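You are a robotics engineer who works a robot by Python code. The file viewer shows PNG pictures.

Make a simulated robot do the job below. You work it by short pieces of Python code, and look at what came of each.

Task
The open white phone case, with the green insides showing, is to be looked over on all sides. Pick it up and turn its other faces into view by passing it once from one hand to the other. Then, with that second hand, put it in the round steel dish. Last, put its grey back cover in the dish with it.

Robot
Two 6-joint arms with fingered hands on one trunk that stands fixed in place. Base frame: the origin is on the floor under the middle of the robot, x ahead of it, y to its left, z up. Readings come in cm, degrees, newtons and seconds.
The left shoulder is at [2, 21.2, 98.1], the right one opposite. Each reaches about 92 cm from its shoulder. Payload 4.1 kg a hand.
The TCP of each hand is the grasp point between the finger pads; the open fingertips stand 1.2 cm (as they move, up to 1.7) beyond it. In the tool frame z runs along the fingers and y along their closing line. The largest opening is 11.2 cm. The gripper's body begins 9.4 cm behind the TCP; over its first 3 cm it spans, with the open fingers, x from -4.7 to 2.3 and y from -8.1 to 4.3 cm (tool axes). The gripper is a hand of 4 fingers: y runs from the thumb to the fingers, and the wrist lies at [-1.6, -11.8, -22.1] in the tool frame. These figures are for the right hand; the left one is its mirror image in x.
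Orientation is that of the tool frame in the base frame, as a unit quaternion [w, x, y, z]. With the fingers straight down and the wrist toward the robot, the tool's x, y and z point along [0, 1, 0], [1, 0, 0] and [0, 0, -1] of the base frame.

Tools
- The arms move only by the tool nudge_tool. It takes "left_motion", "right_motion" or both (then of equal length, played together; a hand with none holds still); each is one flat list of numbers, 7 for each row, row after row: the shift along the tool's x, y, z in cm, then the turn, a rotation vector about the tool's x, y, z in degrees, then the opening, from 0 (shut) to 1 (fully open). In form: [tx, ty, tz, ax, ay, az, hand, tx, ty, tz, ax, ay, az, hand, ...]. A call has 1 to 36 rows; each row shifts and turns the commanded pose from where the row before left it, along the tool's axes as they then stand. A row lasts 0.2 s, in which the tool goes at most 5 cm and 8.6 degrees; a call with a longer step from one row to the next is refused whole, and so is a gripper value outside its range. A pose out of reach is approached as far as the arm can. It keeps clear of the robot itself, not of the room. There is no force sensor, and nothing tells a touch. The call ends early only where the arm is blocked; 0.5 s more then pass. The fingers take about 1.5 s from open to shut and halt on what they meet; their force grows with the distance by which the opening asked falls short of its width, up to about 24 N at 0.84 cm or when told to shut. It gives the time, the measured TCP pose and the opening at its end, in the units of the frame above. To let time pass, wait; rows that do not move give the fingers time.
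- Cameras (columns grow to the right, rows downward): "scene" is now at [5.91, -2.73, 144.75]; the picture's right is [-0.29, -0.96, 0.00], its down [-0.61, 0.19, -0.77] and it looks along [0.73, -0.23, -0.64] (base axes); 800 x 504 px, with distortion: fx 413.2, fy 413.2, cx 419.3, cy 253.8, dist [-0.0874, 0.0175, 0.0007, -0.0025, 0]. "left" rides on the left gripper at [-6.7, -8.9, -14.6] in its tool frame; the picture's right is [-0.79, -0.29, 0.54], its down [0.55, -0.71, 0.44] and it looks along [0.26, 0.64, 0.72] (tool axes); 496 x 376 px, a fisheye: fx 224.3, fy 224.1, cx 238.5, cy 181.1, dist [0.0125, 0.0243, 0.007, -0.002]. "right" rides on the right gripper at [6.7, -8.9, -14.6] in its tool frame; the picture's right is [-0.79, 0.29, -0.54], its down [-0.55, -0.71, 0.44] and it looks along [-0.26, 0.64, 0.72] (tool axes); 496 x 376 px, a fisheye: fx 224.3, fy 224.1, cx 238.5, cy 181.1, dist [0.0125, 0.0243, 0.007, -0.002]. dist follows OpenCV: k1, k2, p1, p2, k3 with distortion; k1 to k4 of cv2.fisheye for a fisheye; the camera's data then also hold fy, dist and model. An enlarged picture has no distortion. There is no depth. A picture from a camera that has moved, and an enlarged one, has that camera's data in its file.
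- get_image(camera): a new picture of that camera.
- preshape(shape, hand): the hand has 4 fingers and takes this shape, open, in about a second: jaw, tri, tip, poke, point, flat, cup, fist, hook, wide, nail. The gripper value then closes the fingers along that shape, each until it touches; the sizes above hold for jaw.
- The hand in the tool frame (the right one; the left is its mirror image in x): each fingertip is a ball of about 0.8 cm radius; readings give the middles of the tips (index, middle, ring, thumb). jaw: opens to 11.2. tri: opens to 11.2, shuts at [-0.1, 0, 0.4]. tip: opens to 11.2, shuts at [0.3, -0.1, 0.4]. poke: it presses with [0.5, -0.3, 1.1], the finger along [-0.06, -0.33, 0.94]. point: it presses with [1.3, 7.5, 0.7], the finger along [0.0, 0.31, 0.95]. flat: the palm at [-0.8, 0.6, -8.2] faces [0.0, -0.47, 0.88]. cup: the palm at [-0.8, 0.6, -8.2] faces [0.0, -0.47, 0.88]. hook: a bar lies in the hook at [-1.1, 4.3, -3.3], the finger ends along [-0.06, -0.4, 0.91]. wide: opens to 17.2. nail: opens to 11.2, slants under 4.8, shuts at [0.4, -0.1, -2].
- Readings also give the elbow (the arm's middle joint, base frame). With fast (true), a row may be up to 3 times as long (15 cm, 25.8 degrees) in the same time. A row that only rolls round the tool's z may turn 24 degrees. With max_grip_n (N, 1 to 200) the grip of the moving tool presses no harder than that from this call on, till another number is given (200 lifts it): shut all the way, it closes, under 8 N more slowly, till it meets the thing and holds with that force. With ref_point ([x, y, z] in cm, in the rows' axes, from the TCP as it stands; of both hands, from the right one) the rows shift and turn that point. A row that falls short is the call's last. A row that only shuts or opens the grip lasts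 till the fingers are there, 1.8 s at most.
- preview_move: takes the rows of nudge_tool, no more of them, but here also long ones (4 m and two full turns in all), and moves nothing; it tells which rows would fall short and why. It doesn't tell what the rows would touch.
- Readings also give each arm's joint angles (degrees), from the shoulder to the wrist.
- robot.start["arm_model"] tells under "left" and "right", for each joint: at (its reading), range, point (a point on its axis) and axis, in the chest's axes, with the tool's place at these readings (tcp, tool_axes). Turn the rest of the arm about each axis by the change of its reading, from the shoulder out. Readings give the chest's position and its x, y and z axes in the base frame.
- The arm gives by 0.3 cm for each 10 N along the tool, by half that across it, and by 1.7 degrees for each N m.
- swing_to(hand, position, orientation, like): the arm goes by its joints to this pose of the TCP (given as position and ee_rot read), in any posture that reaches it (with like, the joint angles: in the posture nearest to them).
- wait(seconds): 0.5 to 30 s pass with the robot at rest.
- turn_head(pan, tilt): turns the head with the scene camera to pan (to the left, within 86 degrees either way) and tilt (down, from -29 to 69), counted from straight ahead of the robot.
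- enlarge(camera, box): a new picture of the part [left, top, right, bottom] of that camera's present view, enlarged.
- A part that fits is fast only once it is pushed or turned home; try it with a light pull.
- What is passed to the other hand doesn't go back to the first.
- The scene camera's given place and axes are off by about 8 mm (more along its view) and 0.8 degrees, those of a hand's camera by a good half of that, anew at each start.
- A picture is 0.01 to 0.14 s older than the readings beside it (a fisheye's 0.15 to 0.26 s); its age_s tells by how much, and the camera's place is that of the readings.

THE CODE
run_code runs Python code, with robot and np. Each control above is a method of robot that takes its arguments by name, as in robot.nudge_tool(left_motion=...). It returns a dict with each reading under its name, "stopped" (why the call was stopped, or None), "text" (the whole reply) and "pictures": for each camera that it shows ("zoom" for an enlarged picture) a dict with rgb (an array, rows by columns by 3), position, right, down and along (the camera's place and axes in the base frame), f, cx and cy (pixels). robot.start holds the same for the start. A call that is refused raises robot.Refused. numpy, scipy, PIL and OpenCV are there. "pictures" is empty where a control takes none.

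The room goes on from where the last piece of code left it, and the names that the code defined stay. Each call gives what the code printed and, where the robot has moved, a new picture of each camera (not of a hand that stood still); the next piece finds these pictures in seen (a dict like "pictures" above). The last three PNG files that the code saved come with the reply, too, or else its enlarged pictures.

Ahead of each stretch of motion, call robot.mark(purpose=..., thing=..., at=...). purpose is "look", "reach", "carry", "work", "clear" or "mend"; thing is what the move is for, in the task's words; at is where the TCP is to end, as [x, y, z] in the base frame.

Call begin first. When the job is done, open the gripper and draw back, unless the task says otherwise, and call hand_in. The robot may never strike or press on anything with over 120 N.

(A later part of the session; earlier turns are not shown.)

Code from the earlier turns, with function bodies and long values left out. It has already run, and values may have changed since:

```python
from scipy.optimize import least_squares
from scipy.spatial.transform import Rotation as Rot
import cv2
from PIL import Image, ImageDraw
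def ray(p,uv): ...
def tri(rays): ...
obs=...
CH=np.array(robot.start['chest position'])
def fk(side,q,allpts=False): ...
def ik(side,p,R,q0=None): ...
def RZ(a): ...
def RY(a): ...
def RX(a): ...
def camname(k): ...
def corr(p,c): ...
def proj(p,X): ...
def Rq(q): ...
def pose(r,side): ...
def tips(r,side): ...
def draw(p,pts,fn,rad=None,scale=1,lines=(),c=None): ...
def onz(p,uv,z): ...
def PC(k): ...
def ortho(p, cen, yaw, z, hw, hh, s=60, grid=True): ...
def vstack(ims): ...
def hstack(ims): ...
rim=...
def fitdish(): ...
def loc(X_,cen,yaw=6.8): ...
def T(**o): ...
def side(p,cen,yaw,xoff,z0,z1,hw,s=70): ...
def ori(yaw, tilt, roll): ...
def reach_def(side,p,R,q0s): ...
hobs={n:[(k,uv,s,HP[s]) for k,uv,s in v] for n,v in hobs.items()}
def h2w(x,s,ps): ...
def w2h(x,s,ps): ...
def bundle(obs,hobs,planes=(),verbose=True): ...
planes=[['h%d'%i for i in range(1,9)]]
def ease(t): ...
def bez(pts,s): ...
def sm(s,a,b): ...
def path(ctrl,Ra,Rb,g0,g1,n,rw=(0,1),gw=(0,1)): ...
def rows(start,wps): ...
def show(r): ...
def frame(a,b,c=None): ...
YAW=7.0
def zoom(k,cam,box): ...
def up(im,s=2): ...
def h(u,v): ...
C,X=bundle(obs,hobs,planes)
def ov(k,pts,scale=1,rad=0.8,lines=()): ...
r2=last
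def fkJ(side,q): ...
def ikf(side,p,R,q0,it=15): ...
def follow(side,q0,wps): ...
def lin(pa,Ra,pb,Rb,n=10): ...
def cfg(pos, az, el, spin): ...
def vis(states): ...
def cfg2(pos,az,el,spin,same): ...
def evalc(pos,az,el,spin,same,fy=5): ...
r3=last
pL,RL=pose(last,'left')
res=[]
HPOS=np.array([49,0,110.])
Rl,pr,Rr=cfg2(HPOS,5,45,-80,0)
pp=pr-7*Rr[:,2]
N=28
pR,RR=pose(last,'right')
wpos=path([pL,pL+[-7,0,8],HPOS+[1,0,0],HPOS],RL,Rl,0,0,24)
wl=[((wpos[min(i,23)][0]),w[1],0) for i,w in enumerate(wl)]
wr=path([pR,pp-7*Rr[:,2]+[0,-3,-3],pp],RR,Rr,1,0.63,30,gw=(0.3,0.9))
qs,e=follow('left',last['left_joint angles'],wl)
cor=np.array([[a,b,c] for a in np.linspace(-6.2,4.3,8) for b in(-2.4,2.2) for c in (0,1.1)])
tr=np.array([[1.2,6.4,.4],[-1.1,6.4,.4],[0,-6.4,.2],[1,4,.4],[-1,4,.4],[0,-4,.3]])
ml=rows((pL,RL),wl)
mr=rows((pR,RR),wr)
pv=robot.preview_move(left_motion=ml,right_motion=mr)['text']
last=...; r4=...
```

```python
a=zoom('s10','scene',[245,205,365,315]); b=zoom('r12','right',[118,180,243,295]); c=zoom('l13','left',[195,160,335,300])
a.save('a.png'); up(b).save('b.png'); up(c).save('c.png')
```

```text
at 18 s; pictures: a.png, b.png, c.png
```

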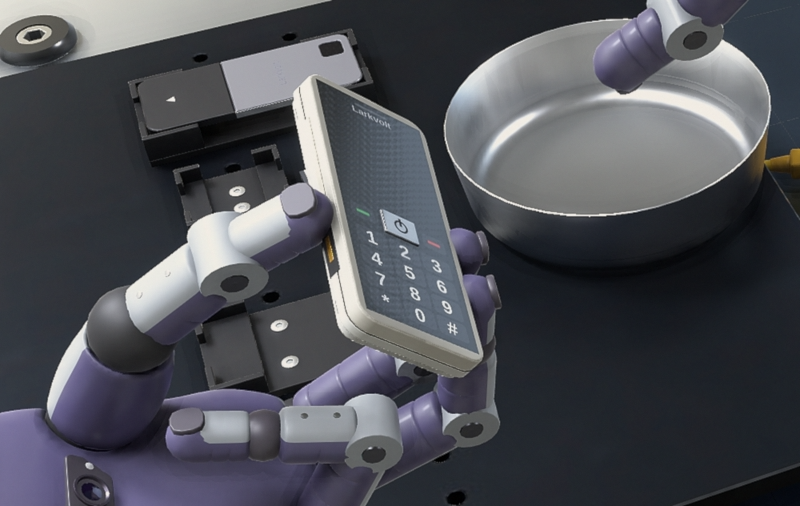

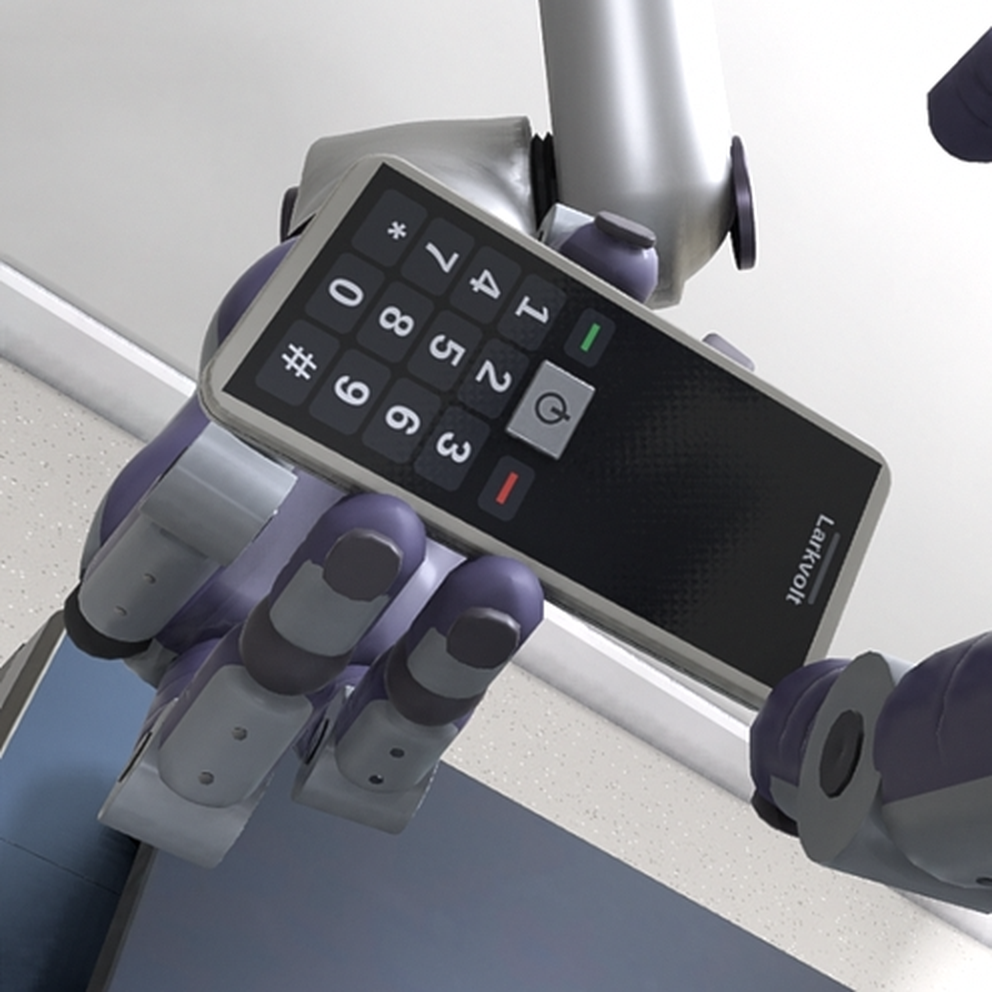

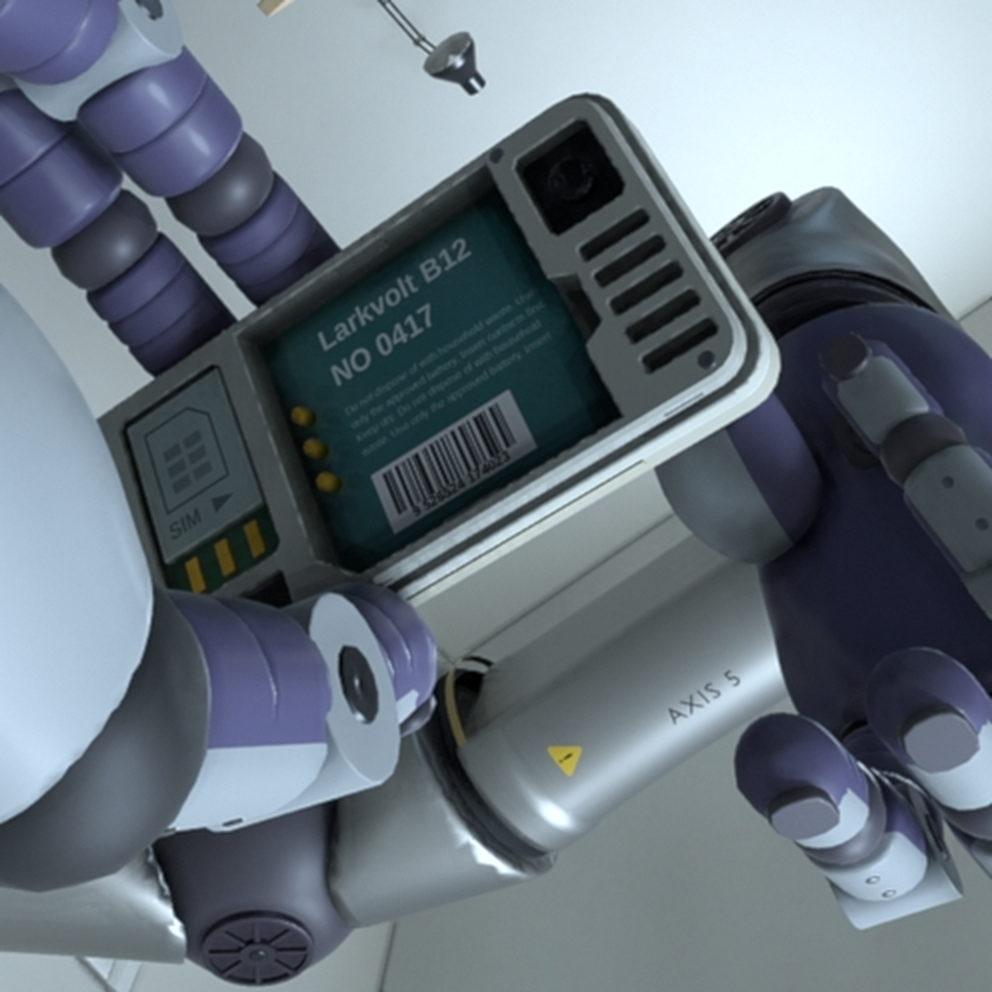

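```python
b=zoom('r13','right',[125,325,215,376]); c=zoom('r14','right',[200,325,290,376])
up(b).save('a.png'); up(c).save('b.png')
for k in ['r13','r14']:
    print(k,{n:(proj(PC(k),X[n])[0]*2+.5).round(0).tolist() for n in obs if n[0] in 'hcb' and (0<proj(PC(k),X[n])[0]).all() and (proj(PC(k),X[n])[0]<496).all()})
```

```text
r13 {'h6': [681.0, 384.0], 'h7': [666.0, 677.0], 'h8': [546.0, 643.0]}
r14 {'c_tri': [682.0, 606.0], 'c_near': [658.0, 734.0], 'c_far': [792.0, 779.0], 'bn1': [447.0, 639.0], 'bn2': [403.0, 622.0], 'h1': [822.0, 827.0], 'h4': [258.0, 618.0], 'h5': [299.0, 939.0]}
at 18 s; pictures: a.png, b.png
```

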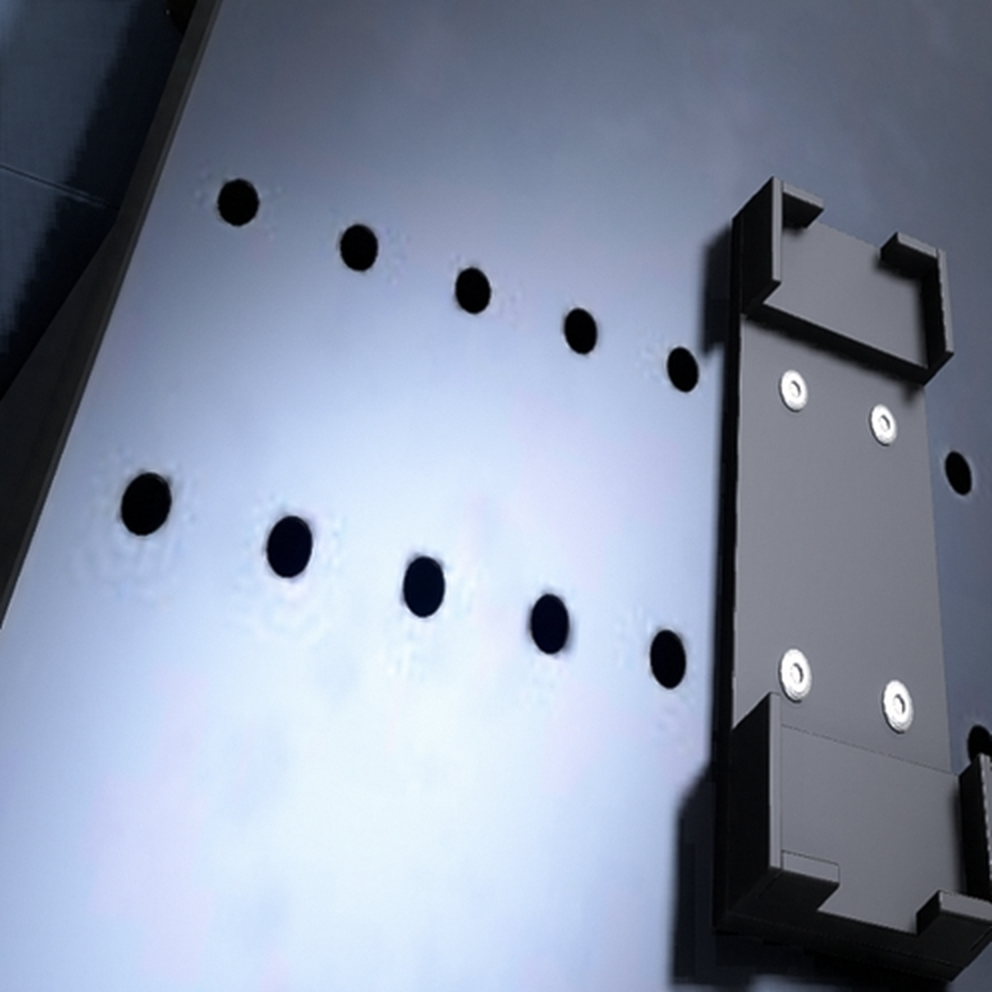

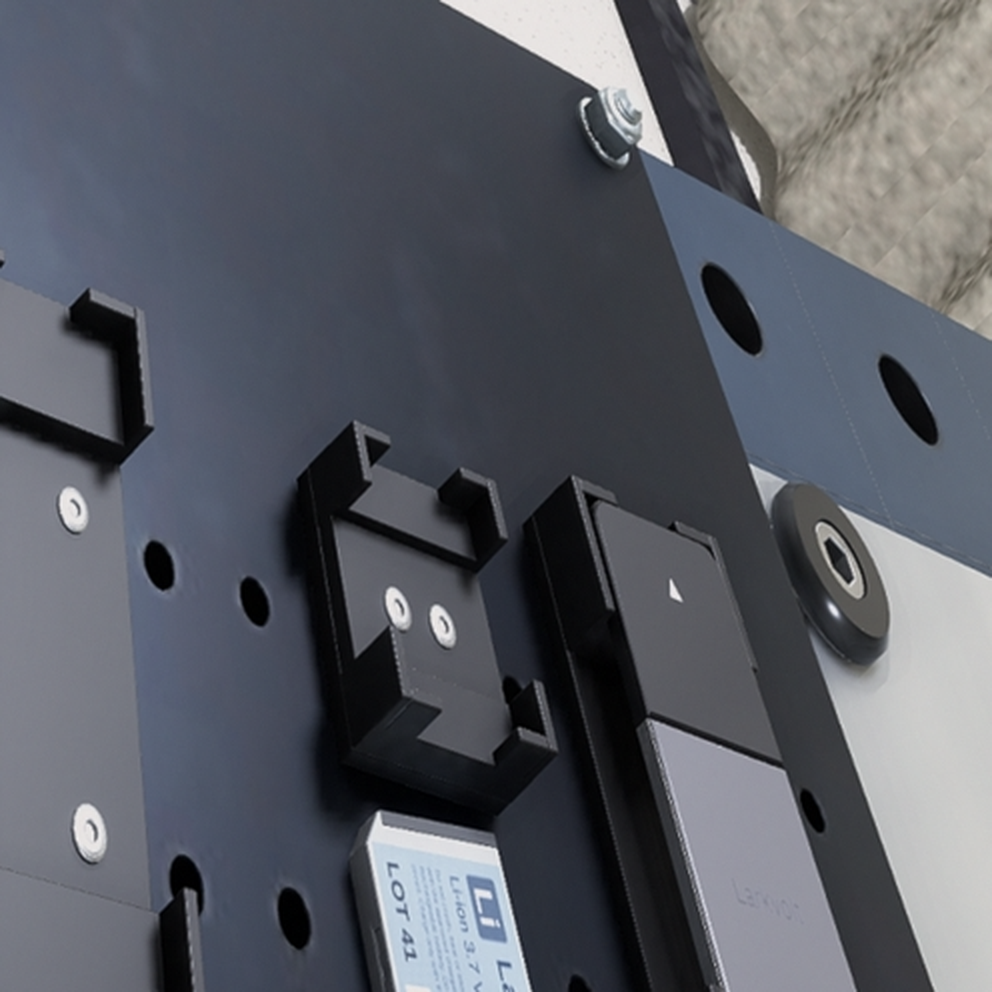

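```python
for n,uv in {'h6':(682,369),'h7':(667,659),'h8':(549,624)}.items(): obs[n]['r13']=h(*uv)
for n,uv in {'c_tri':(675,592),'c_near':(648,719),'c_far':(783,767),'bn1':(443,626),'bn2':(398,608),'h1':(812,810),'h4':(254,601),'h5':(293,918)}.items(): obs[n]['r14']=h(*uv)
front={'1':((372,238),(532,310)),'5':((409,273),(446,349)),'0':((420,316),(346,293)),'#':((452,329),(298,362)),'*':((386,301),(397,230)),'grn':((362,213),(591,337)),'red':((433,244),(507,488)),'pwr':((401,226),(551,409)),'3':((436,266),(453,447))}
for n,(a,b) in front.items(): obs['f'+n]={'s10':a,'r12':h(*b)}
p2,p3,p4=pose(r2,'left'),pose(r3,'left'),pose(r4,'left')
hobs['thubg']=[('r10',h(412,649),'left',p2),('r11',h(458,527),'left',p3),('l12',h(362,690),'left',p3)]
hobs['ts1g']=[('r10',h(274,551),'left',p2),('r11',h(329,416),'left',p3),('s10',(138,295),'left',p4)]
hobs['ts2g']=[('r10',h(289,594),'left',p2),('r11',h(344,466),'left',p3),('s10',(168,273),'left',p4),('l12',h(235,827),'left',p3),('l13',h(233,821),'left',p4)]
hobs['thubr']=[('s10',(694,39),'right',pose(r4,'right')),('r12',h(840,752),'right',pose(r4,'right'))]
C,X=bundle(obs,hobs,planes)
for n in front: print(n,p4[1].T@(X['f'+n]-p4[0]))
```

```text
cost 24.810873136507407 {'s': array([ 0.25, -0.58, -1.91, -0.76,  0.65,  0.43]), 'r': array([-0.14, -0.65, -0.84, -0.06,  0.12, -0.07]), 'l': array([ 0.4 , -0.2 , -0.14,  0.2 , -0.47,  0.01])}
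speaker [67.16  7.32 91.4 ] sd [0.05 0.05 0.08] {'s2': [1.1, -0.5], 'r2': [-0.1, -0.1], 'l2': [0.3, 0.4], 'l7': [-0.0, -0.1]}
lens [70.1  -0.49 91.31] sd [0.07 0.04 0.1 ] {'s2': [-0.2, -1.3], 'r2': [0.2, 0.2], 'l2': [0.3, -0.2], 'l7': [-0.3, 0.2]}
scr_br [67.25 -1.15 91.4 ] sd [0.05 0.03 0.09] {'s2': [0.5, -0.4], 'r2': [-0.6, -0.0], 'l2': [0.1, 0.4], 'l7': [0.2, -0.4]}
scr_tr [70.92  0.27 91.31] sd [0.07 0.04 0.11] {'s2': [-0.2, 2.7], 'r2': [-0.3, -0.2], 'l2': [-0.4, -0.4], 'l7': [0.3, -0.2]}
scr_bl [66.25  7.94 91.34] sd [0.07 0.06 0.1 ] {'s2': [0.3, 3.2], 'r2': [0.0, -0.3], 'l2': [0.3, -0.4]}
c_tri [86.03  9.8  91.35] sd [0.12 0.07 0.1 ] {'s3': [-0.2, -0.6], 'r3': [0.1, 0.0], 'l3': [-0.4, -0.7], 'r14': [-0.4, 0.0]}
c_cam [87.94  2.02 91.45] sd [0.18 0.06 0.14] {'s3': [-0.2, -1.3], 'r3': [0.2, -0.3], 'l3': [-0.5, -1.0], 'l8': [0.3, 0.5]}
c_near [84.14  6.85 91.28] sd [0.11 0.06 0.09] {'s3': [-0.2, -0.1], 'r3': [-0.1, 0.3], 'l3': [-0.5, 0.1], 'l8': [0.3, 0.3], 'r14': [0.7, -0.1]}
c_far [88.48  7.42 91.36] sd [0.14 0.07 0.11] {'s3': [-0.6, 0.7], 'r3': [0.8, 0.7], 'l3': [-1.4, -0.1], 'l8': [0.3, 0.0], 'r14': [0.0, -0.6]}
bn1 [78.97  7.18 90.43] sd [0.1  0.06 0.09] {'s3': [0.3, -1.0], 'r3': [0.7, -0.0], 'l3': [-0.5, 0.0], 'r14': [-0.5, -0.2]}
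bn2 [77.7   7.04 90.41] sd [0.09 0.06 0.09] {'s3': [-0.6, -1.3], 'r3': [0.5, 0.1], 'l3': [0.0, 0.4], 'r14': [-0.2, -0.2]}
h1 [92.02  8.77 89.53] sd [0.1  0.05 0.06] {'s3': [-1.0, 0.1], 'r3': [-0.1, -0.1], 'l3': [-0.6, 0.8], 'l8': [0.2, 0.1], 'r14': [0.1, 0.4]}
h2 [92.6   4.24 89.53] sd [0.1  0.05 0.06] {'s3': [-1.2, 0.6], 'r3': [0.0, 0.2], 'l3': [-1.4, 0.2], 'l8': [0.4, -0.1]}
h3 [82.61  2.97 89.52] sd [0.08 0.04 0.06] {'s3': [-0.8, -0.5], 'r3': [-0.3, 0.2], 'l3': [-0.9, -0.1], 'l8': [0.3, -0.1]}
h4 [74.54  6.53 89.53] sd [0.06 0.04 0.06] {'s2': [-0.4, -0.6], 'r2': [0.0, -0.0], 'l2': [-1.2, 1.1], 'l7': [0.2, 0.1], 'r14': [-0.0, 0.3]}
h5 [75.12  2.03 89.52] sd [0.06 0.04 0.06] {'s2': [0.2, 0.3], 'r2': [-0.3, -0.7], 'l2': [-0.2, -0.1], 'l7': [0.3, -0.2], 'l8': [0.4, 0.5], 'r14': [0.7, 0.0]}
h6 [64.58  5.27 89.52] sd [0.04 0.04 0.06] {'s2': [0.9, -1.2], 'r2': [-0.3, -0.7], 'l2': [0.7, 0.1], 'l7': [-0.1, 0.1], 'r13': [-0.2, 0.5]}
h7 [65.14  0.76 89.52] sd [0.04 0.03 0.06] {'s2': [0.3, -0.7], 'r2': [0.4, 0.1], 'l2': [0.3, -0.9], 'l7': [-0.3, 0.5], 'r13': [0.1, -0.1]}
h8 [62.67  0.45 89.52] sd [0.03 0.03 0.06] {'s2': [0.9, -0.6], 'r2': [0.0, 0.0], 'l2': [0.5, -0.4], 'l7': [-0.2, 0.2], 'r13': [0.2, 0.0]}
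f1 [ 47.73  -0.07 111.49] sd [0.04 0.06 0.05] {'s10': [-0.0, -0.1], 'r12': [-0.0, 0.0]}
f5 [ 47.06  -0.87 110.5 ] sd [0.04 0.05 0.05] {'s10': [0.0, 0.0], 'r12': [0.0, -0.0]}
f0 [ 45.41  -0.95 110.3 ] sd [0.04 0.05 0.05] {'s10': [-0.2, -0.5], 'r12': [-0.1, 0.0]}
f# [ 45.54  -1.72 109.42] sd [0.04 0.05 0.05] {'s10': [0.2, 0.3], 'r12': [0.1, -0.0]}
f* [ 45.36  -0.16 111.2 ] sd [0.04 0.06 0.05] {'s10': [-0.7, -2.2], 'r12': [-0.5, 0.1]}
fgrn [ 48.74   0.09 111.67] sd [0.04 0.06 0.05] {'s10': [-0.2, -0.6], 'r12': [-0.2, 0.0]}
fred [ 49.03  -1.65 109.73] sd [0.04 0.06 0.05] {'s10': [0.3, 0.7], 'r12': [0.2, -0.0]}
fpwr [ 48.87  -0.88 110.76] sd [0.04 0.06 0.05] {'s10': [0.3, 0.9], 'r12': [0.2, -0.1]}
f3 [ 48.03  -1.62 109.72] sd [0.04 0.06 0.05] {'s10': [0.3, 0.6], 'r12': [0.2, -0.0]}
thub [ 1.1  -6.03 -2.08] sd [0.06 0.05 0.07] {'s4': [0.1, -0.9], 's5': [-0.6, -0.7], 'l4': [0.1, 0.2], 'l5': [-1.1, -1.7], 'r5': [-2.0, 0.1]}
ihub [ 2.03  4.54 -4.  ] sd [0.06 0.09 0.07] {'s4': [-0.0, -0.9], 's5': [-0.5, 0.6], 'l4': [-0.2, -0.2], 'l6': [2.0, 1.2], 'r6': [-2.2, 2.2]}
ts1 [ 0.19 -6.04 -4.73] sd [0.06 0.05 0.07] {'s4': [-0.3, -0.0], 's5': [0.1, -0.2], 'l4': [0.1, 0.1], 'l5': [-1.1, -2.9], 'r5': [-0.7, 0.3]}
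ts2 [ 0.12 -6.39 -3.64] sd [0.06 0.05 0.07] {'s4': [0.5, 2.3], 's5': [-0.0, -0.8], 'l4': [0.0, -0.0], 'l5': [-0.9, -1.7], 'r5': [-1.8, -0.0]}
thub1 [ 1.   -5.25 -2.  ] sd [0.1  0.1  0.16] {'l7': [-1.3, 0.7], 'r7': [0.2, 0.1]}
ihub1 [ 2.18  4.63 -4.38] sd [0.27 0.55 0.43] {'l8': [-2.6, -1.2], 'r7': [-0.1, 0.4]}
ts21 [ 0.02 -6.02 -3.51] sd [0.05 0.06 0.08] {'l7': [-2.7, 1.6], 'r7': [0.5, -0.1], 's7': [0.4, 1.5]}
ts11 [ 0.07 -5.96 -4.64] sd [0.06 0.09 0.1 ] {'r7': [0.1, -0.4], 's7': [1.1, 1.6]}
thubg [ 0.9  -4.06 -1.79] sd [0.11 0.13 0.21] {'r10': [0.2, 1.7], 'r11': [-0.4, -0.8], 'l12': [-0.3, -0.9]}
ts1g [-0.11 -5.22 -4.13] sd [0.04 0.04 0.07] {'r10': [0.5, 1.4], 'r11': [-0.4, -1.1], 's10': [0.2, -0.2]}
ts2g [-0.16 -5.04 -2.96] sd [0.04 0.04 0.07] {'r10': [0.0, 2.1], 'r11': [-0.7, -1.7], 's10': [-0.3, -0.7], 'l12': [1.7, -2.5], 'l13': [-0.6, -0.7]}
thubr [ 0.9  -5.06 -2.05] sd [0.08 0.06 0.08] {'s10': [0.4, 1.9], 'r12': [2.6, -0.5]}
1 [ 0.84 -1.3   1.19]
5 [ 1.66 -0.13  1.11]
0 [ 3.33 -0.12  1.13]
# [3.35 1.05 1.06]
* [ 3.23 -1.31  1.21]
grn [-0.18 -1.42  1.14]
red [-0.16  1.19  0.98]
pwr [-0.16 -0.09  1.17]
3 [0.84 1.06 1.02]
at 18 s; pictures: none, as the robot has not moved
```

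```python
F=np.array([X['f'+n] for n in front if n!='pwr']); c0=F.mean(0); nrm=np.linalg.svd(F-c0)[2][2]; nrm*=np.sign(nrm@p4[1][:,2])
ex=(X['f*']+X['f#']-X['f1']-X['f3']); ex-=nrm*(ex@nrm); ex/=np.linalg.norm(ex)
Rp=np.array([ex,np.cross(nrm,ex),nrm]).T
print('phone axes vs left tool',np.degrees(Rot.from_matrix(p4[1].T@Rp).as_rotvec()))
op=X['f5']-Rp[:,0]*2.65; op-=nrm*((op-c0)@nrm); print(p4[1].T@(op-p4[0]))
def plane_view(p,o,eu,ev,hw,hh,s=60,gam=.7):
    u=(np.arange(int(2*hw*s))+.5)/s-hw; v=(np.arange(int(2*hh*s))+.5)/s-hh
    U,V=np.meshgrid(u,v); W=o+U.ravel()[:,None]*eu+V.ravel()[:,None]*ev
    uv=proj(p,W).reshape(U.shape+(2,)).astype(np.float32)
    im=cv2.remap(np.asarray(p['rgb']).astype(np.uint8),uv[...,0],uv[...,1],cv2.INTER_CUBIC)
    im=Image.fromarray((255*(im/255.)**gam).astype(np.uint8)); d=ImageDraw.Draw(im)
    for a in range(-int(hw),int(hw)+1):
        for b in range(-int(hh),int(hh)+1):
            x,y=(a+hw)*s,(b+hh)*s; c=(255,0,0) if a and b else (255,255,0)
            d.line([x-2,y,x+2,y],fill=c); d.line([x,y-2,x,y+2],fill=c)
    return im
vstack([plane_view(PC('r12'),op,-Rp[:,0],Rp[:,1],7,4.5),plane_view(PC('l13'),op-1.25*nrm,-Rp[:,0],Rp[:,1],7,4),plane_view(PC('s10'),op-2.25*Rp[:,1],-Rp[:,0],-Rp[:,2],7,2.5)]).save('a.png')
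```

```text
phone axes vs left tool [-3.82 -1.12 -0.21]
[-0.99 -0.12  1.05]
at 18 s; pictures: a.png
```

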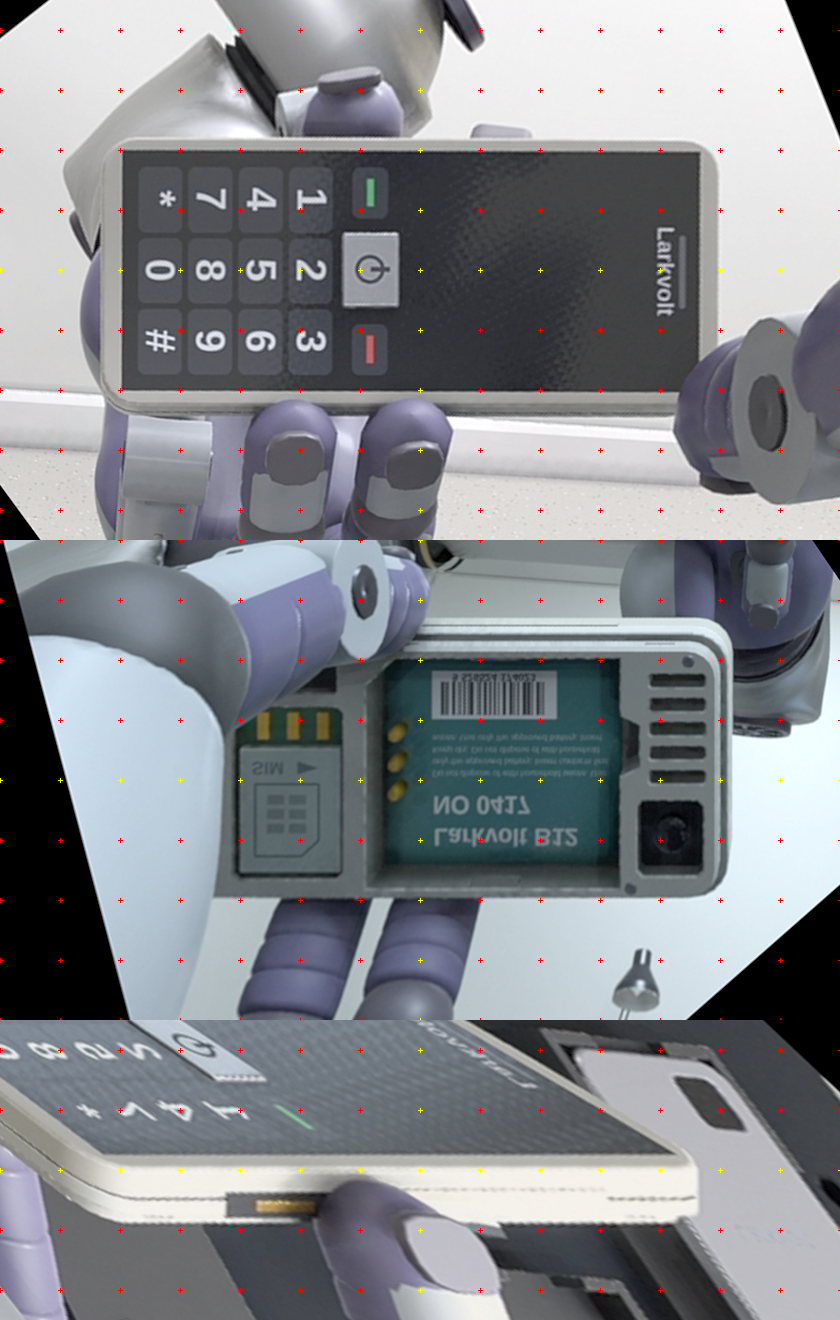

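```python
Rr2=Rp@RX(182.5)
pr2=op-2.15*Rp[:,0]-0.10*Rp[:,2]
pR,RR=pose(last,'right')
print(pr2,np.degrees(Rot.from_matrix(RR.T@Rr2).as_rotvec()),RR.T@(pr2-pR))
wr=path([pR,pr2-3.5*Rr2[:,2],pr2],RR,Rr2,0.63,0.63,7,rw=(0,.6))
mr=rows((pR,RR),wr)
pv=robot.preview_move(right_motion=mr)['text']; print(pv)
if pv.startswith('every row is in reach'):
    robot.mark(purpose='reach',thing='open white phone case (right hand takes it over)',at=pr2.round(1).tolist())
    last=robot.nudge_tool(right_motion=mr); show(last); r5=last
    a=zoom('s11','scene',[245,195,365,305]); b=zoom('r15','right',[130,150,300,310]); c=zoom('l14','left',[195,150,345,300])
    vstack([a,hstack([b,c])]).save('a.png')
```

```text
[ 51.83  -0.57 110.99] [-1.56  0.78 -0.2 ] [ 0.31 -0.1   6.85]
rows 7 max step 1.46 max turn 0.59
every row is in reach
right fingertips at the last pose, as now bent (base frame): [[50.4, 2.6, 113.7], [52.5, 2.8, 113.8], [54.6, -5.2, 113.0], [52.4, -3.3, 107.6]]
stopped: None t 19.4
left [48.8, -0.1, 109.83] [-0.041, -0.054, -0.381, 0.922] w 3.93 [[-0.84, 2.61, 0.35], [1.07, 2.69, 0.39], [2.66, -2.53, -6.3], [0.07, -2.87, 0.36]] [0.2, 40.1, 0.0, 93.5, 81.9, 81.3, 39.2] [28.57, 30.26, 122.75]
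right [51.91, -0.54, 110.96] [0.044, -0.044, 0.918, 0.391] w 7.15 [[1.0, 4.3, 0.39], [-1.11, 4.35, 0.49], [-2.79, -2.19, -4.64], [0.05, -4.45, 0.4]] [-7.0, 36.1, 0.0, 66.4, 64.4, 79.9, -105.0] [26.76, -27.85, 125.37]
at 19 s; pictures: scene, right, a.png
```

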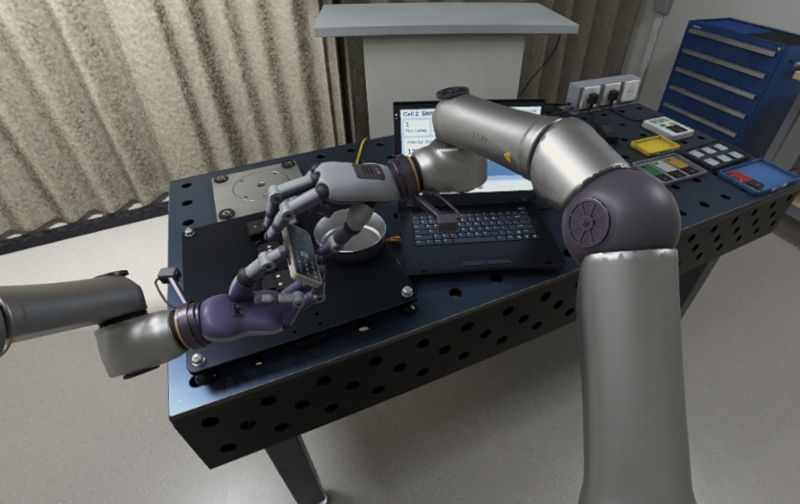

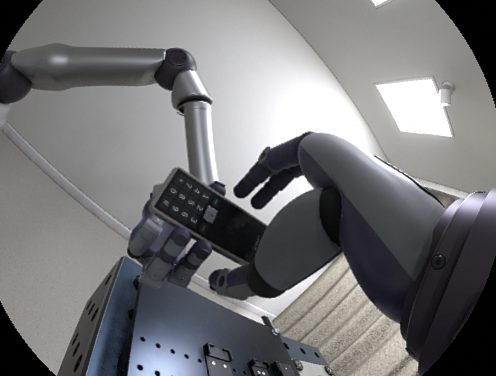

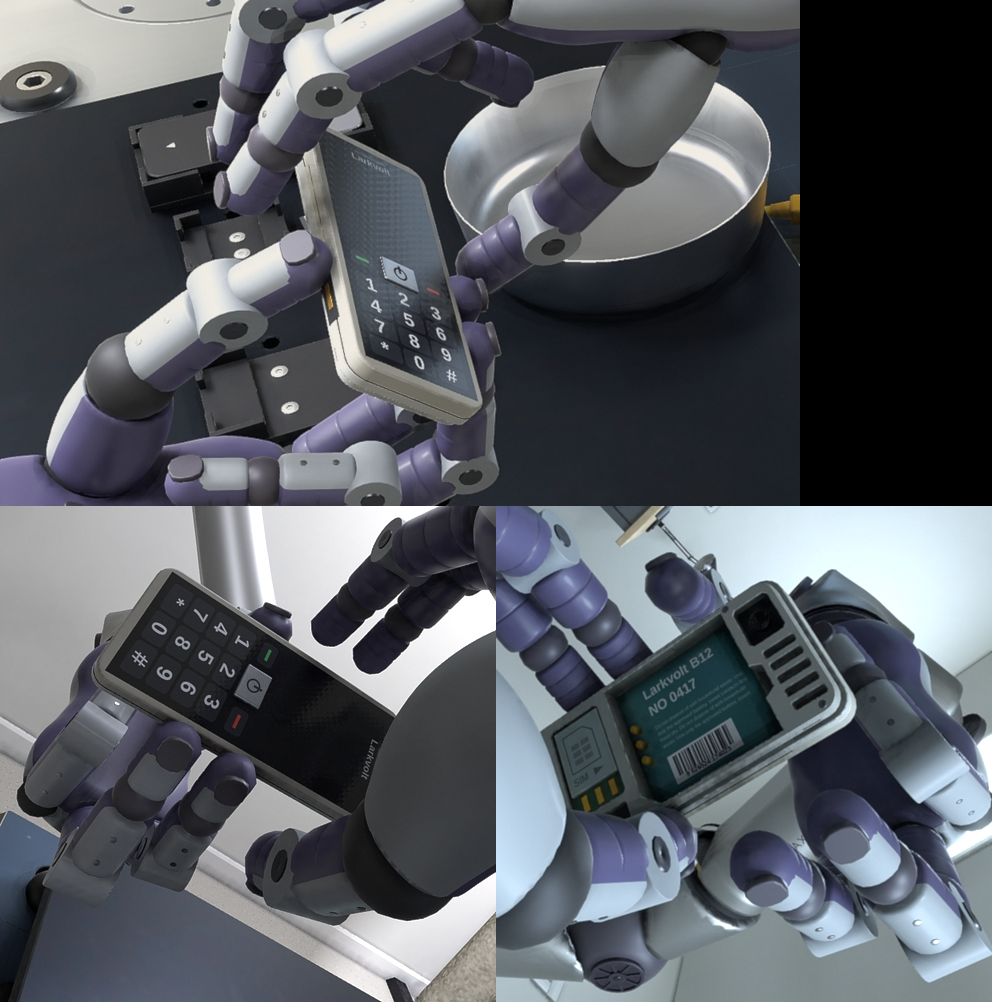

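```python
robot.mark(purpose='reach',thing='open white phone case (right hand takes it over)',at=pr2.round(1).tolist())
last=robot.nudge_tool(right_motion=[0,0,0,0,0,0,0],max_grip_n=15); show(last); r6=last
a=zoom('s12','scene',[245,195,365,305]); b=zoom('r16','right',[130,150,300,310]); c=zoom('l15','left',[195,150,345,300])
vstack([a,hstack([b,c])]).save('a.png')
```

```text
stopped: None t 21.5
left [48.79, -0.13, 109.82] [-0.041, -0.053, -0.382, 0.922] w 3.93 [[-0.82, 2.65, 0.42], [1.07, 2.69, 0.39], [2.66, -2.53, -6.3], [-0.12, -2.84, 0.3]] [0.1, 40.1, 0.0, 93.5, 81.8, 81.2, 39.3] [28.57, 30.26, 122.75]
right [51.92, -0.56, 110.98] [0.044, -0.044, 0.918, 0.391] w 3.76 [[0.81, 2.45, 0.36], [-1.03, 2.42, 0.44], [-2.74, -2.39, -5.6], [-0.01, -3.01, 0.29]] [-7.0, 36.1, 0.0, 66.3, 64.3, 79.9, -104.9] [26.76, -27.85, 125.37]
at 22 s; pictures: scene, right, a.png
```

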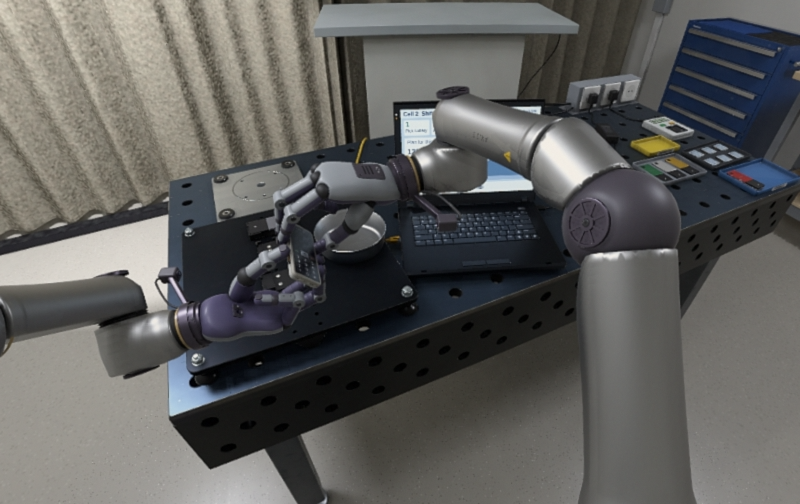

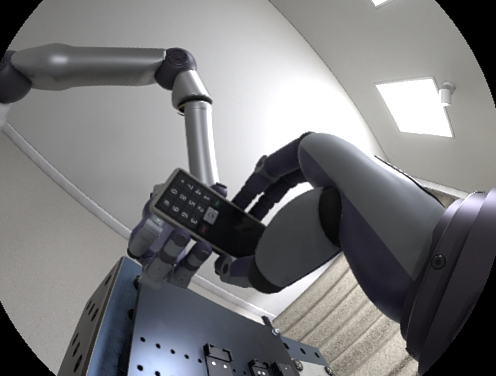

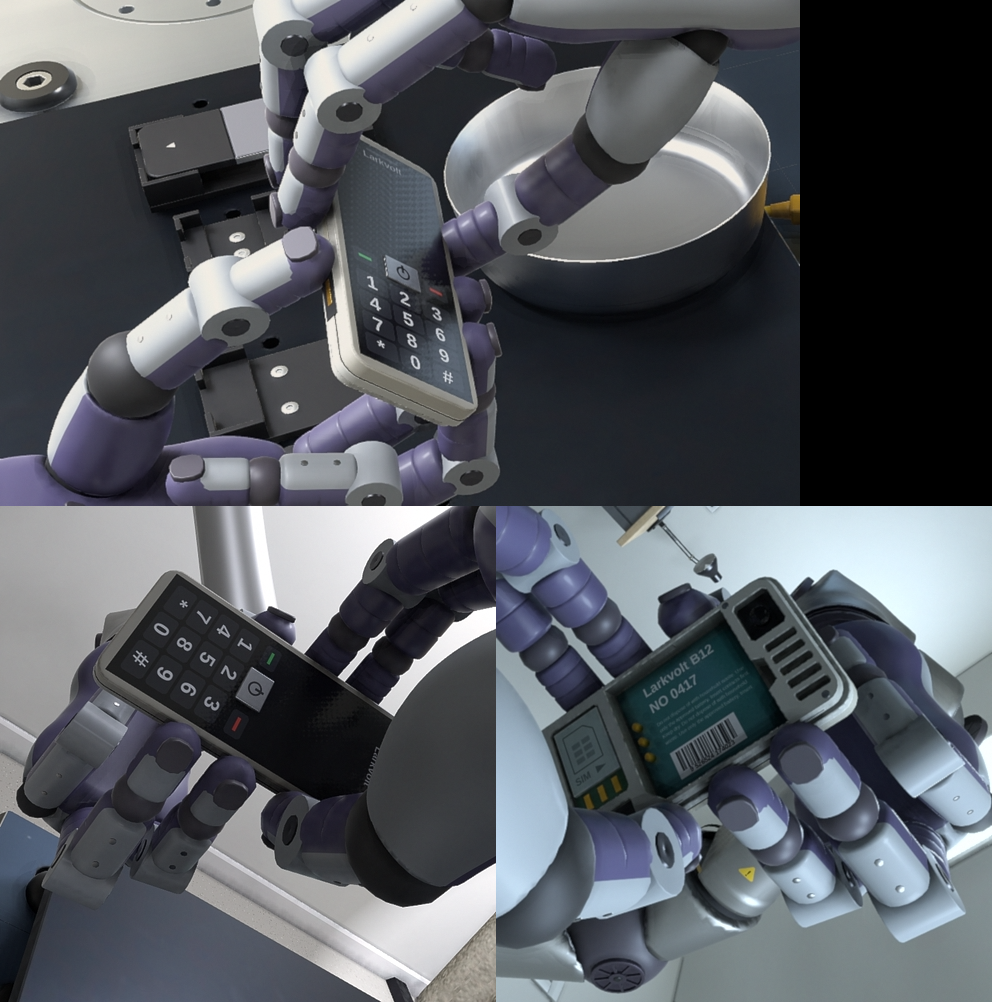

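```python
robot.mark(purpose='clear',thing='open white phone case (left hand lets go)',at=last['left_position'])
last=robot.nudge_tool(left_motion=[0,0,0,0,0,0,0.63]); show(last); r7=last
a=zoom('s13','scene',[245,195,365,305]); b=zoom('r17','right',[140,150,280,290]); c=zoom('l16','left',[195,150,345,300])
a.save('a.png'); up(b).save('b.png'); c.save('c.png')
```

```text
stopped: None t 23.1
left [48.79, -0.1, 109.86] [-0.041, -0.054, -0.381, 0.922] w 6.9 [[-0.95, 4.32, 0.52], [1.11, 4.26, 0.39], [2.62, -2.08, -4.6], [0.06, -4.44, 0.32]] [0.2, 40.1, 0.0, 93.5, 81.9, 81.3, 39.2] [28.57, 30.26, 122.75]
right [51.93, -0.58, 110.95] [0.044, -0.043, 0.918, 0.392] w 3.68 [[0.81, 2.45, 0.36], [-1.03, 2.42, 0.44], [-2.71, -2.4, -6.28], [-0.01, -3.01, 0.29]] [-7.0, 36.1, 0.0, 66.4, 64.3, 79.9, -105.0] [26.76, -27.85, 125.37]
at 23 s; pictures: scene, left, a.png, b.png, c.png
```

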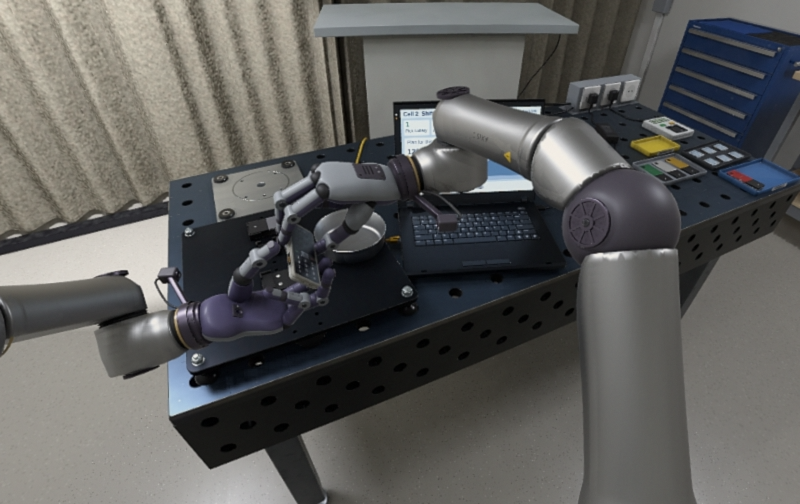

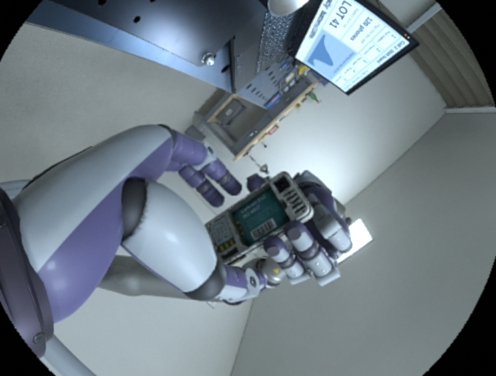

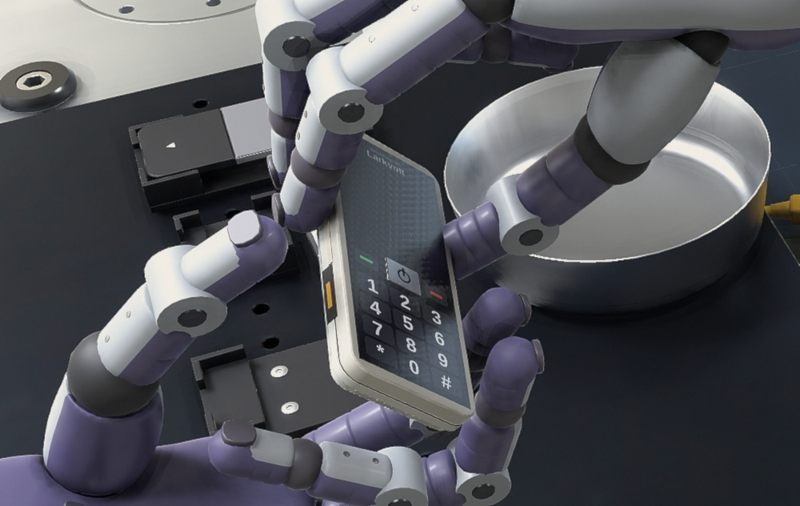

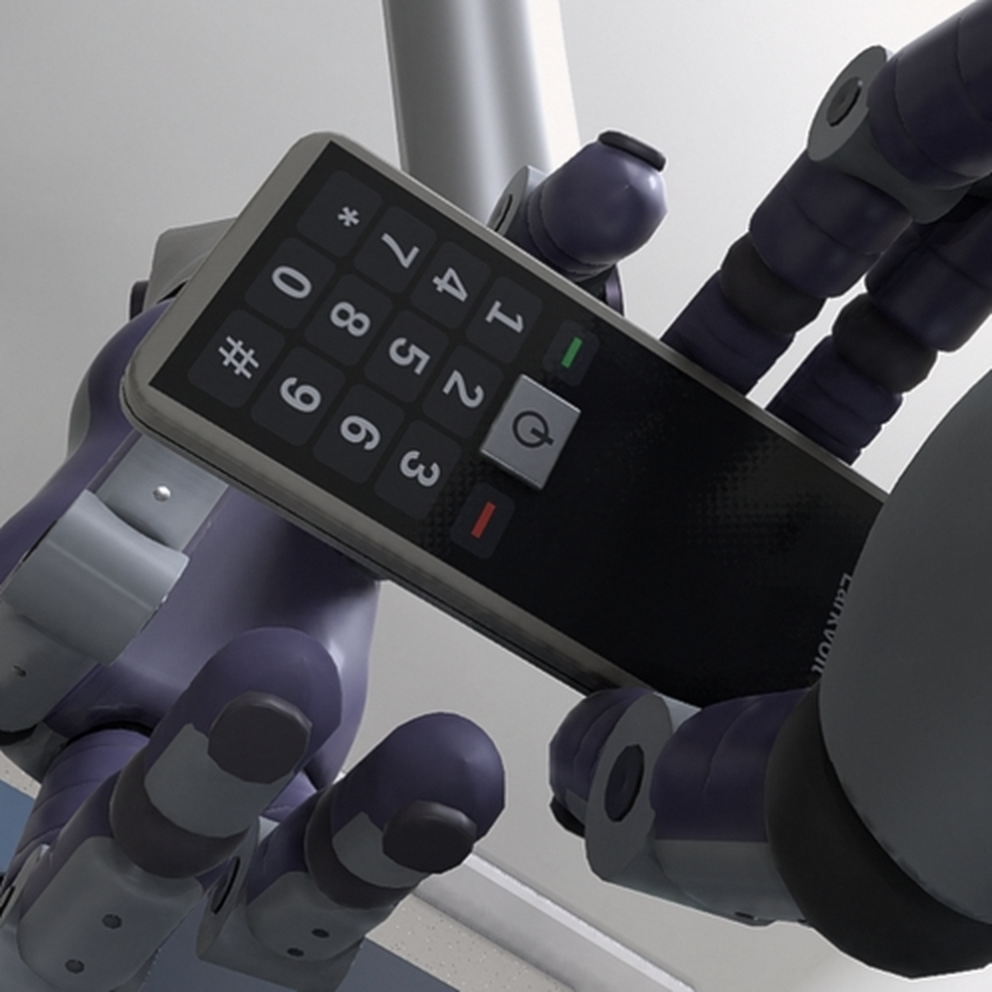

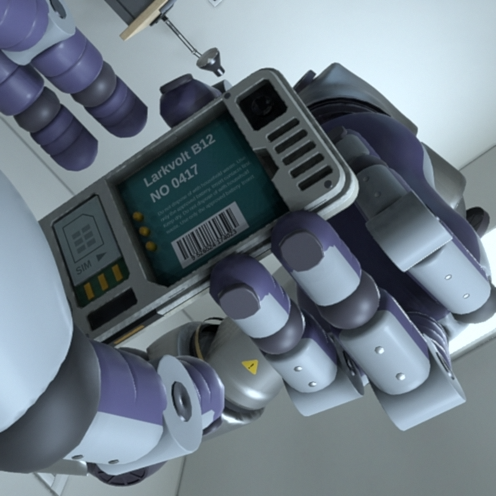

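```python
PH0=op+0.15*Rp[:,0]  # centre of the front face at measuring time
FM={n:Rp.T@(X['f'+n]-PH0) for n in front}
def fitphone(ob,p0,R0_):
    def f(x):
        R=R0_@Rot.from_rotvec(x[3:]).as_matrix(); r=[]
        for k,o in ob.items():
            for n,uv in o.items(): r.append(proj(PC(k),p0+x[:3]+R@FM[n])[0]-uv)
        return np.concatenate(r)
    s=least_squares(f,np.zeros(6)); print('res',np.abs(s.fun).max())
    return p0+s.x[:3],R0_@Rot.from_rotvec(s.x[3:]).as_matrix()
ob={'s13':{'1':(372,286),'5':(408,322),'0':(415,367),'#':(446,383),'*':(382,349),'grn':(366,259),'red':(437,296),'pwr':(403,275),'3':(436,317)},
    'r17':{n:h(*uv) for n,uv in {'1':(503,319),'5':(408,356),'0':(291,283),'#':(239,357),'*':(348,217),'grn':(572,352),'red':(483,520),'pwr':(531,429),'3':(419,468)}.items()}}
php,phR=fitphone(ob,PH0,Rp)
pR,RR=pose(last,'right'); offR=RR.T@(php-pR); relR=RR.T@phR
print(offR,np.degrees(Rot.from_matrix(relR@RX(180)).as_rotvec())); print(relR)
rim['l10']=[h(*a) for a in [(52,820),(75,750),(150,660),(280,580),(440,540),(550,550),(615,595),(629,645),(585,740),(480,825),(330,895),(190,915),(100,895)]]
D=fitdish()
circ=lambda c,r,z:[[c[0]+r*np.cos(a),c[1]+r*np.sin(a),z] for a in np.linspace(0,2*np.pi,90)]
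L=[circ(D,D[3],D[2]),circ(D,6.0,89.65),circ(D,6.8,90.4)]
hstack([ov('s6',[],lines=L),ov('l10',[],lines=L,scale=2).crop((0,480,700,992))]).save('a.png')
```

```text
res 2.0206226802226865
[ 2.36 -0.18 -0.06] [-4.09 -3.24  1.91]
[[ 1.    0.03  0.06]
 [ 0.04 -1.   -0.07]
 [ 0.06  0.07 -1.  ]]
[ 75.27 -10.09  93.85   7.52] 0.35705998453066634
at 23 s; pictures: t.png, a.png
```

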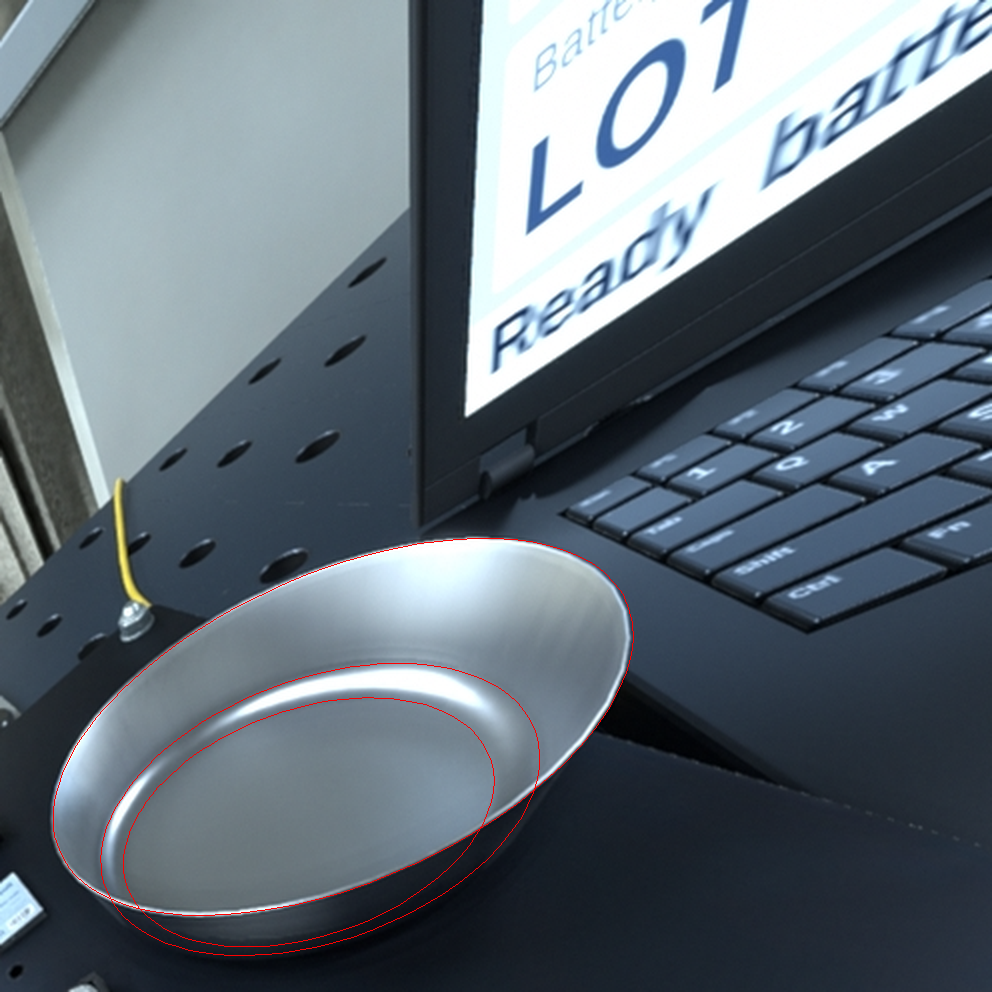

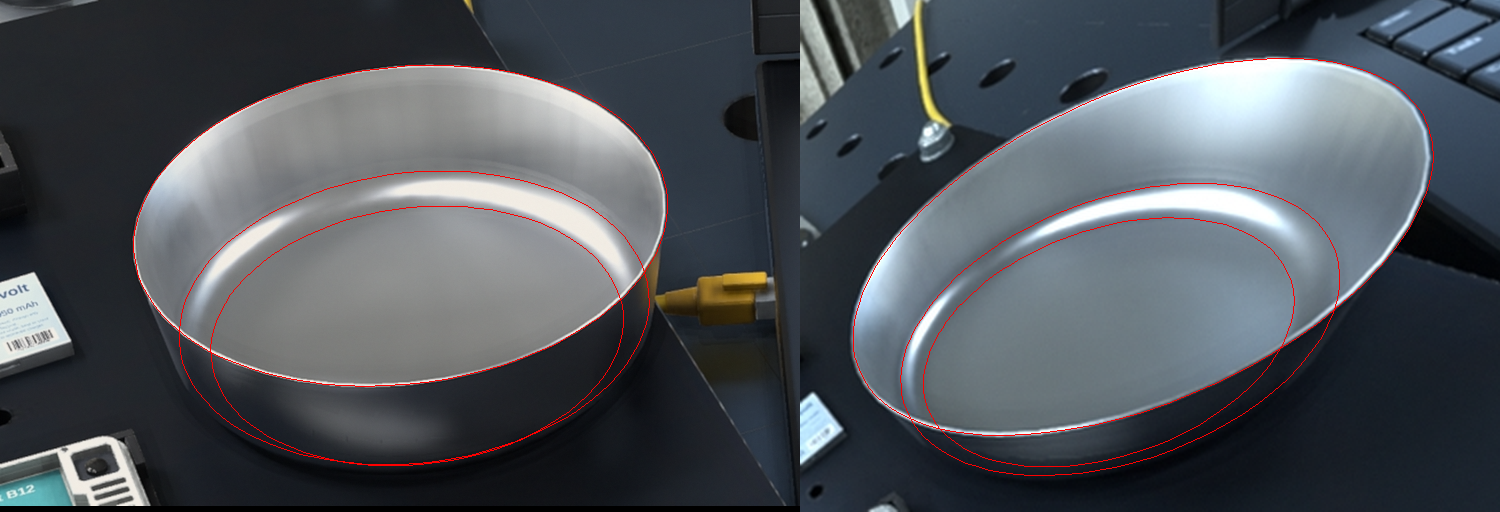

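```python
ccen=X['c_tri']+RZ(YAW)@np.array([0,-3.9,0]); ccen[2]=91.37; print(ccen)
vstack([ortho(PC('s3'),ccen,YAW,91.37,7,4),ortho(PC('l8'),ccen,YAW,91.37,7,4),ortho(PC('r3'),ccen-RZ(YAW)@np.array([6,0,0]),YAW,91.0,7,6)]).save('a.png')
def margin(side,p,R,q0=(-13,79,0,38,-90,26,80)):
    # how far the pose could go further out (+) or must come in (-)
    sh=CH+np.array([2,21.19 if side=='left' else -21.19,0]); u=(p-sh)/np.linalg.norm(p-sh)
    q,e=ikf(side,p-9*u,R,q0,40); lo=-9
    if e>.05: return -9,q
    qb=None
    for step in (2,.5,.125):
        while True:
            q2,e=ikf(side,p+(lo+step)*u,R,q,25)
            if e>.05 or lo>6: break
            lo+=step; q=q2
    q2,e=ikf(side,p+min(lo-.2,0)*u,R,q+np.array([0,-8,0,20,0,0,0]),40)
    return lo,q2
print('roll   ',[0,15,25,35,45,55,65])
for tilt in [4,8]:
  for dy in [0,5,10,15,20]:
    row=[]
    for roll in [0,15,25,35,45,55,65]:
        R=ori(YAW+dy,tilt,roll); p=ccen-[0,0,.35]-R@np.array([-0.3,0.5,0.35])
        row.append(margin('left',p,R)[0])
    print('tilt',tilt,'dyaw',dy,np.array(row))
```

```text
[86.51  5.93 91.37]
roll    [0, 15, 25, 35, 45, 55, 65]
tilt 4 dyaw 0 [-7.12 -5.5  -4.75 -6.5  -3.25 -2.62 -2.38]
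tilt 4 dyaw 5 [-7.38 -5.12 -4.   -9.   -2.38 -1.   -0.62]
tilt 4 dyaw 10 [-7.75 -4.88 -3.38 -2.12 -2.38  0.38  1.  ]
tilt 4 dyaw 15 [-8.25 -4.88 -2.88 -1.25 -9.   -9.   -9.  ]
tilt 4 dyaw 20 [-8.88 -5.   -2.62 -0.62 -9.   -9.   -9.  ]
tilt 8 dyaw 0 [-5.38 -4.   -3.25 -3.5  -2.   -1.75 -1.88]
tilt 8 dyaw 5 [-5.75 -3.62 -2.5  -9.   -0.88 -0.12 -0.12]
tilt 8 dyaw 10 [-6.12 -3.38 -1.88 -9.   -9.   -9.    1.5 ]
tilt 8 dyaw 15 [-6.75 -3.38 -1.5   0.   -9.   -9.   -9.  ]
tilt 8 dyaw 20 [-7.5  -3.62 -1.25  0.62 -9.   -9.   -9.  ]
at 23 s; pictures: a.png
```

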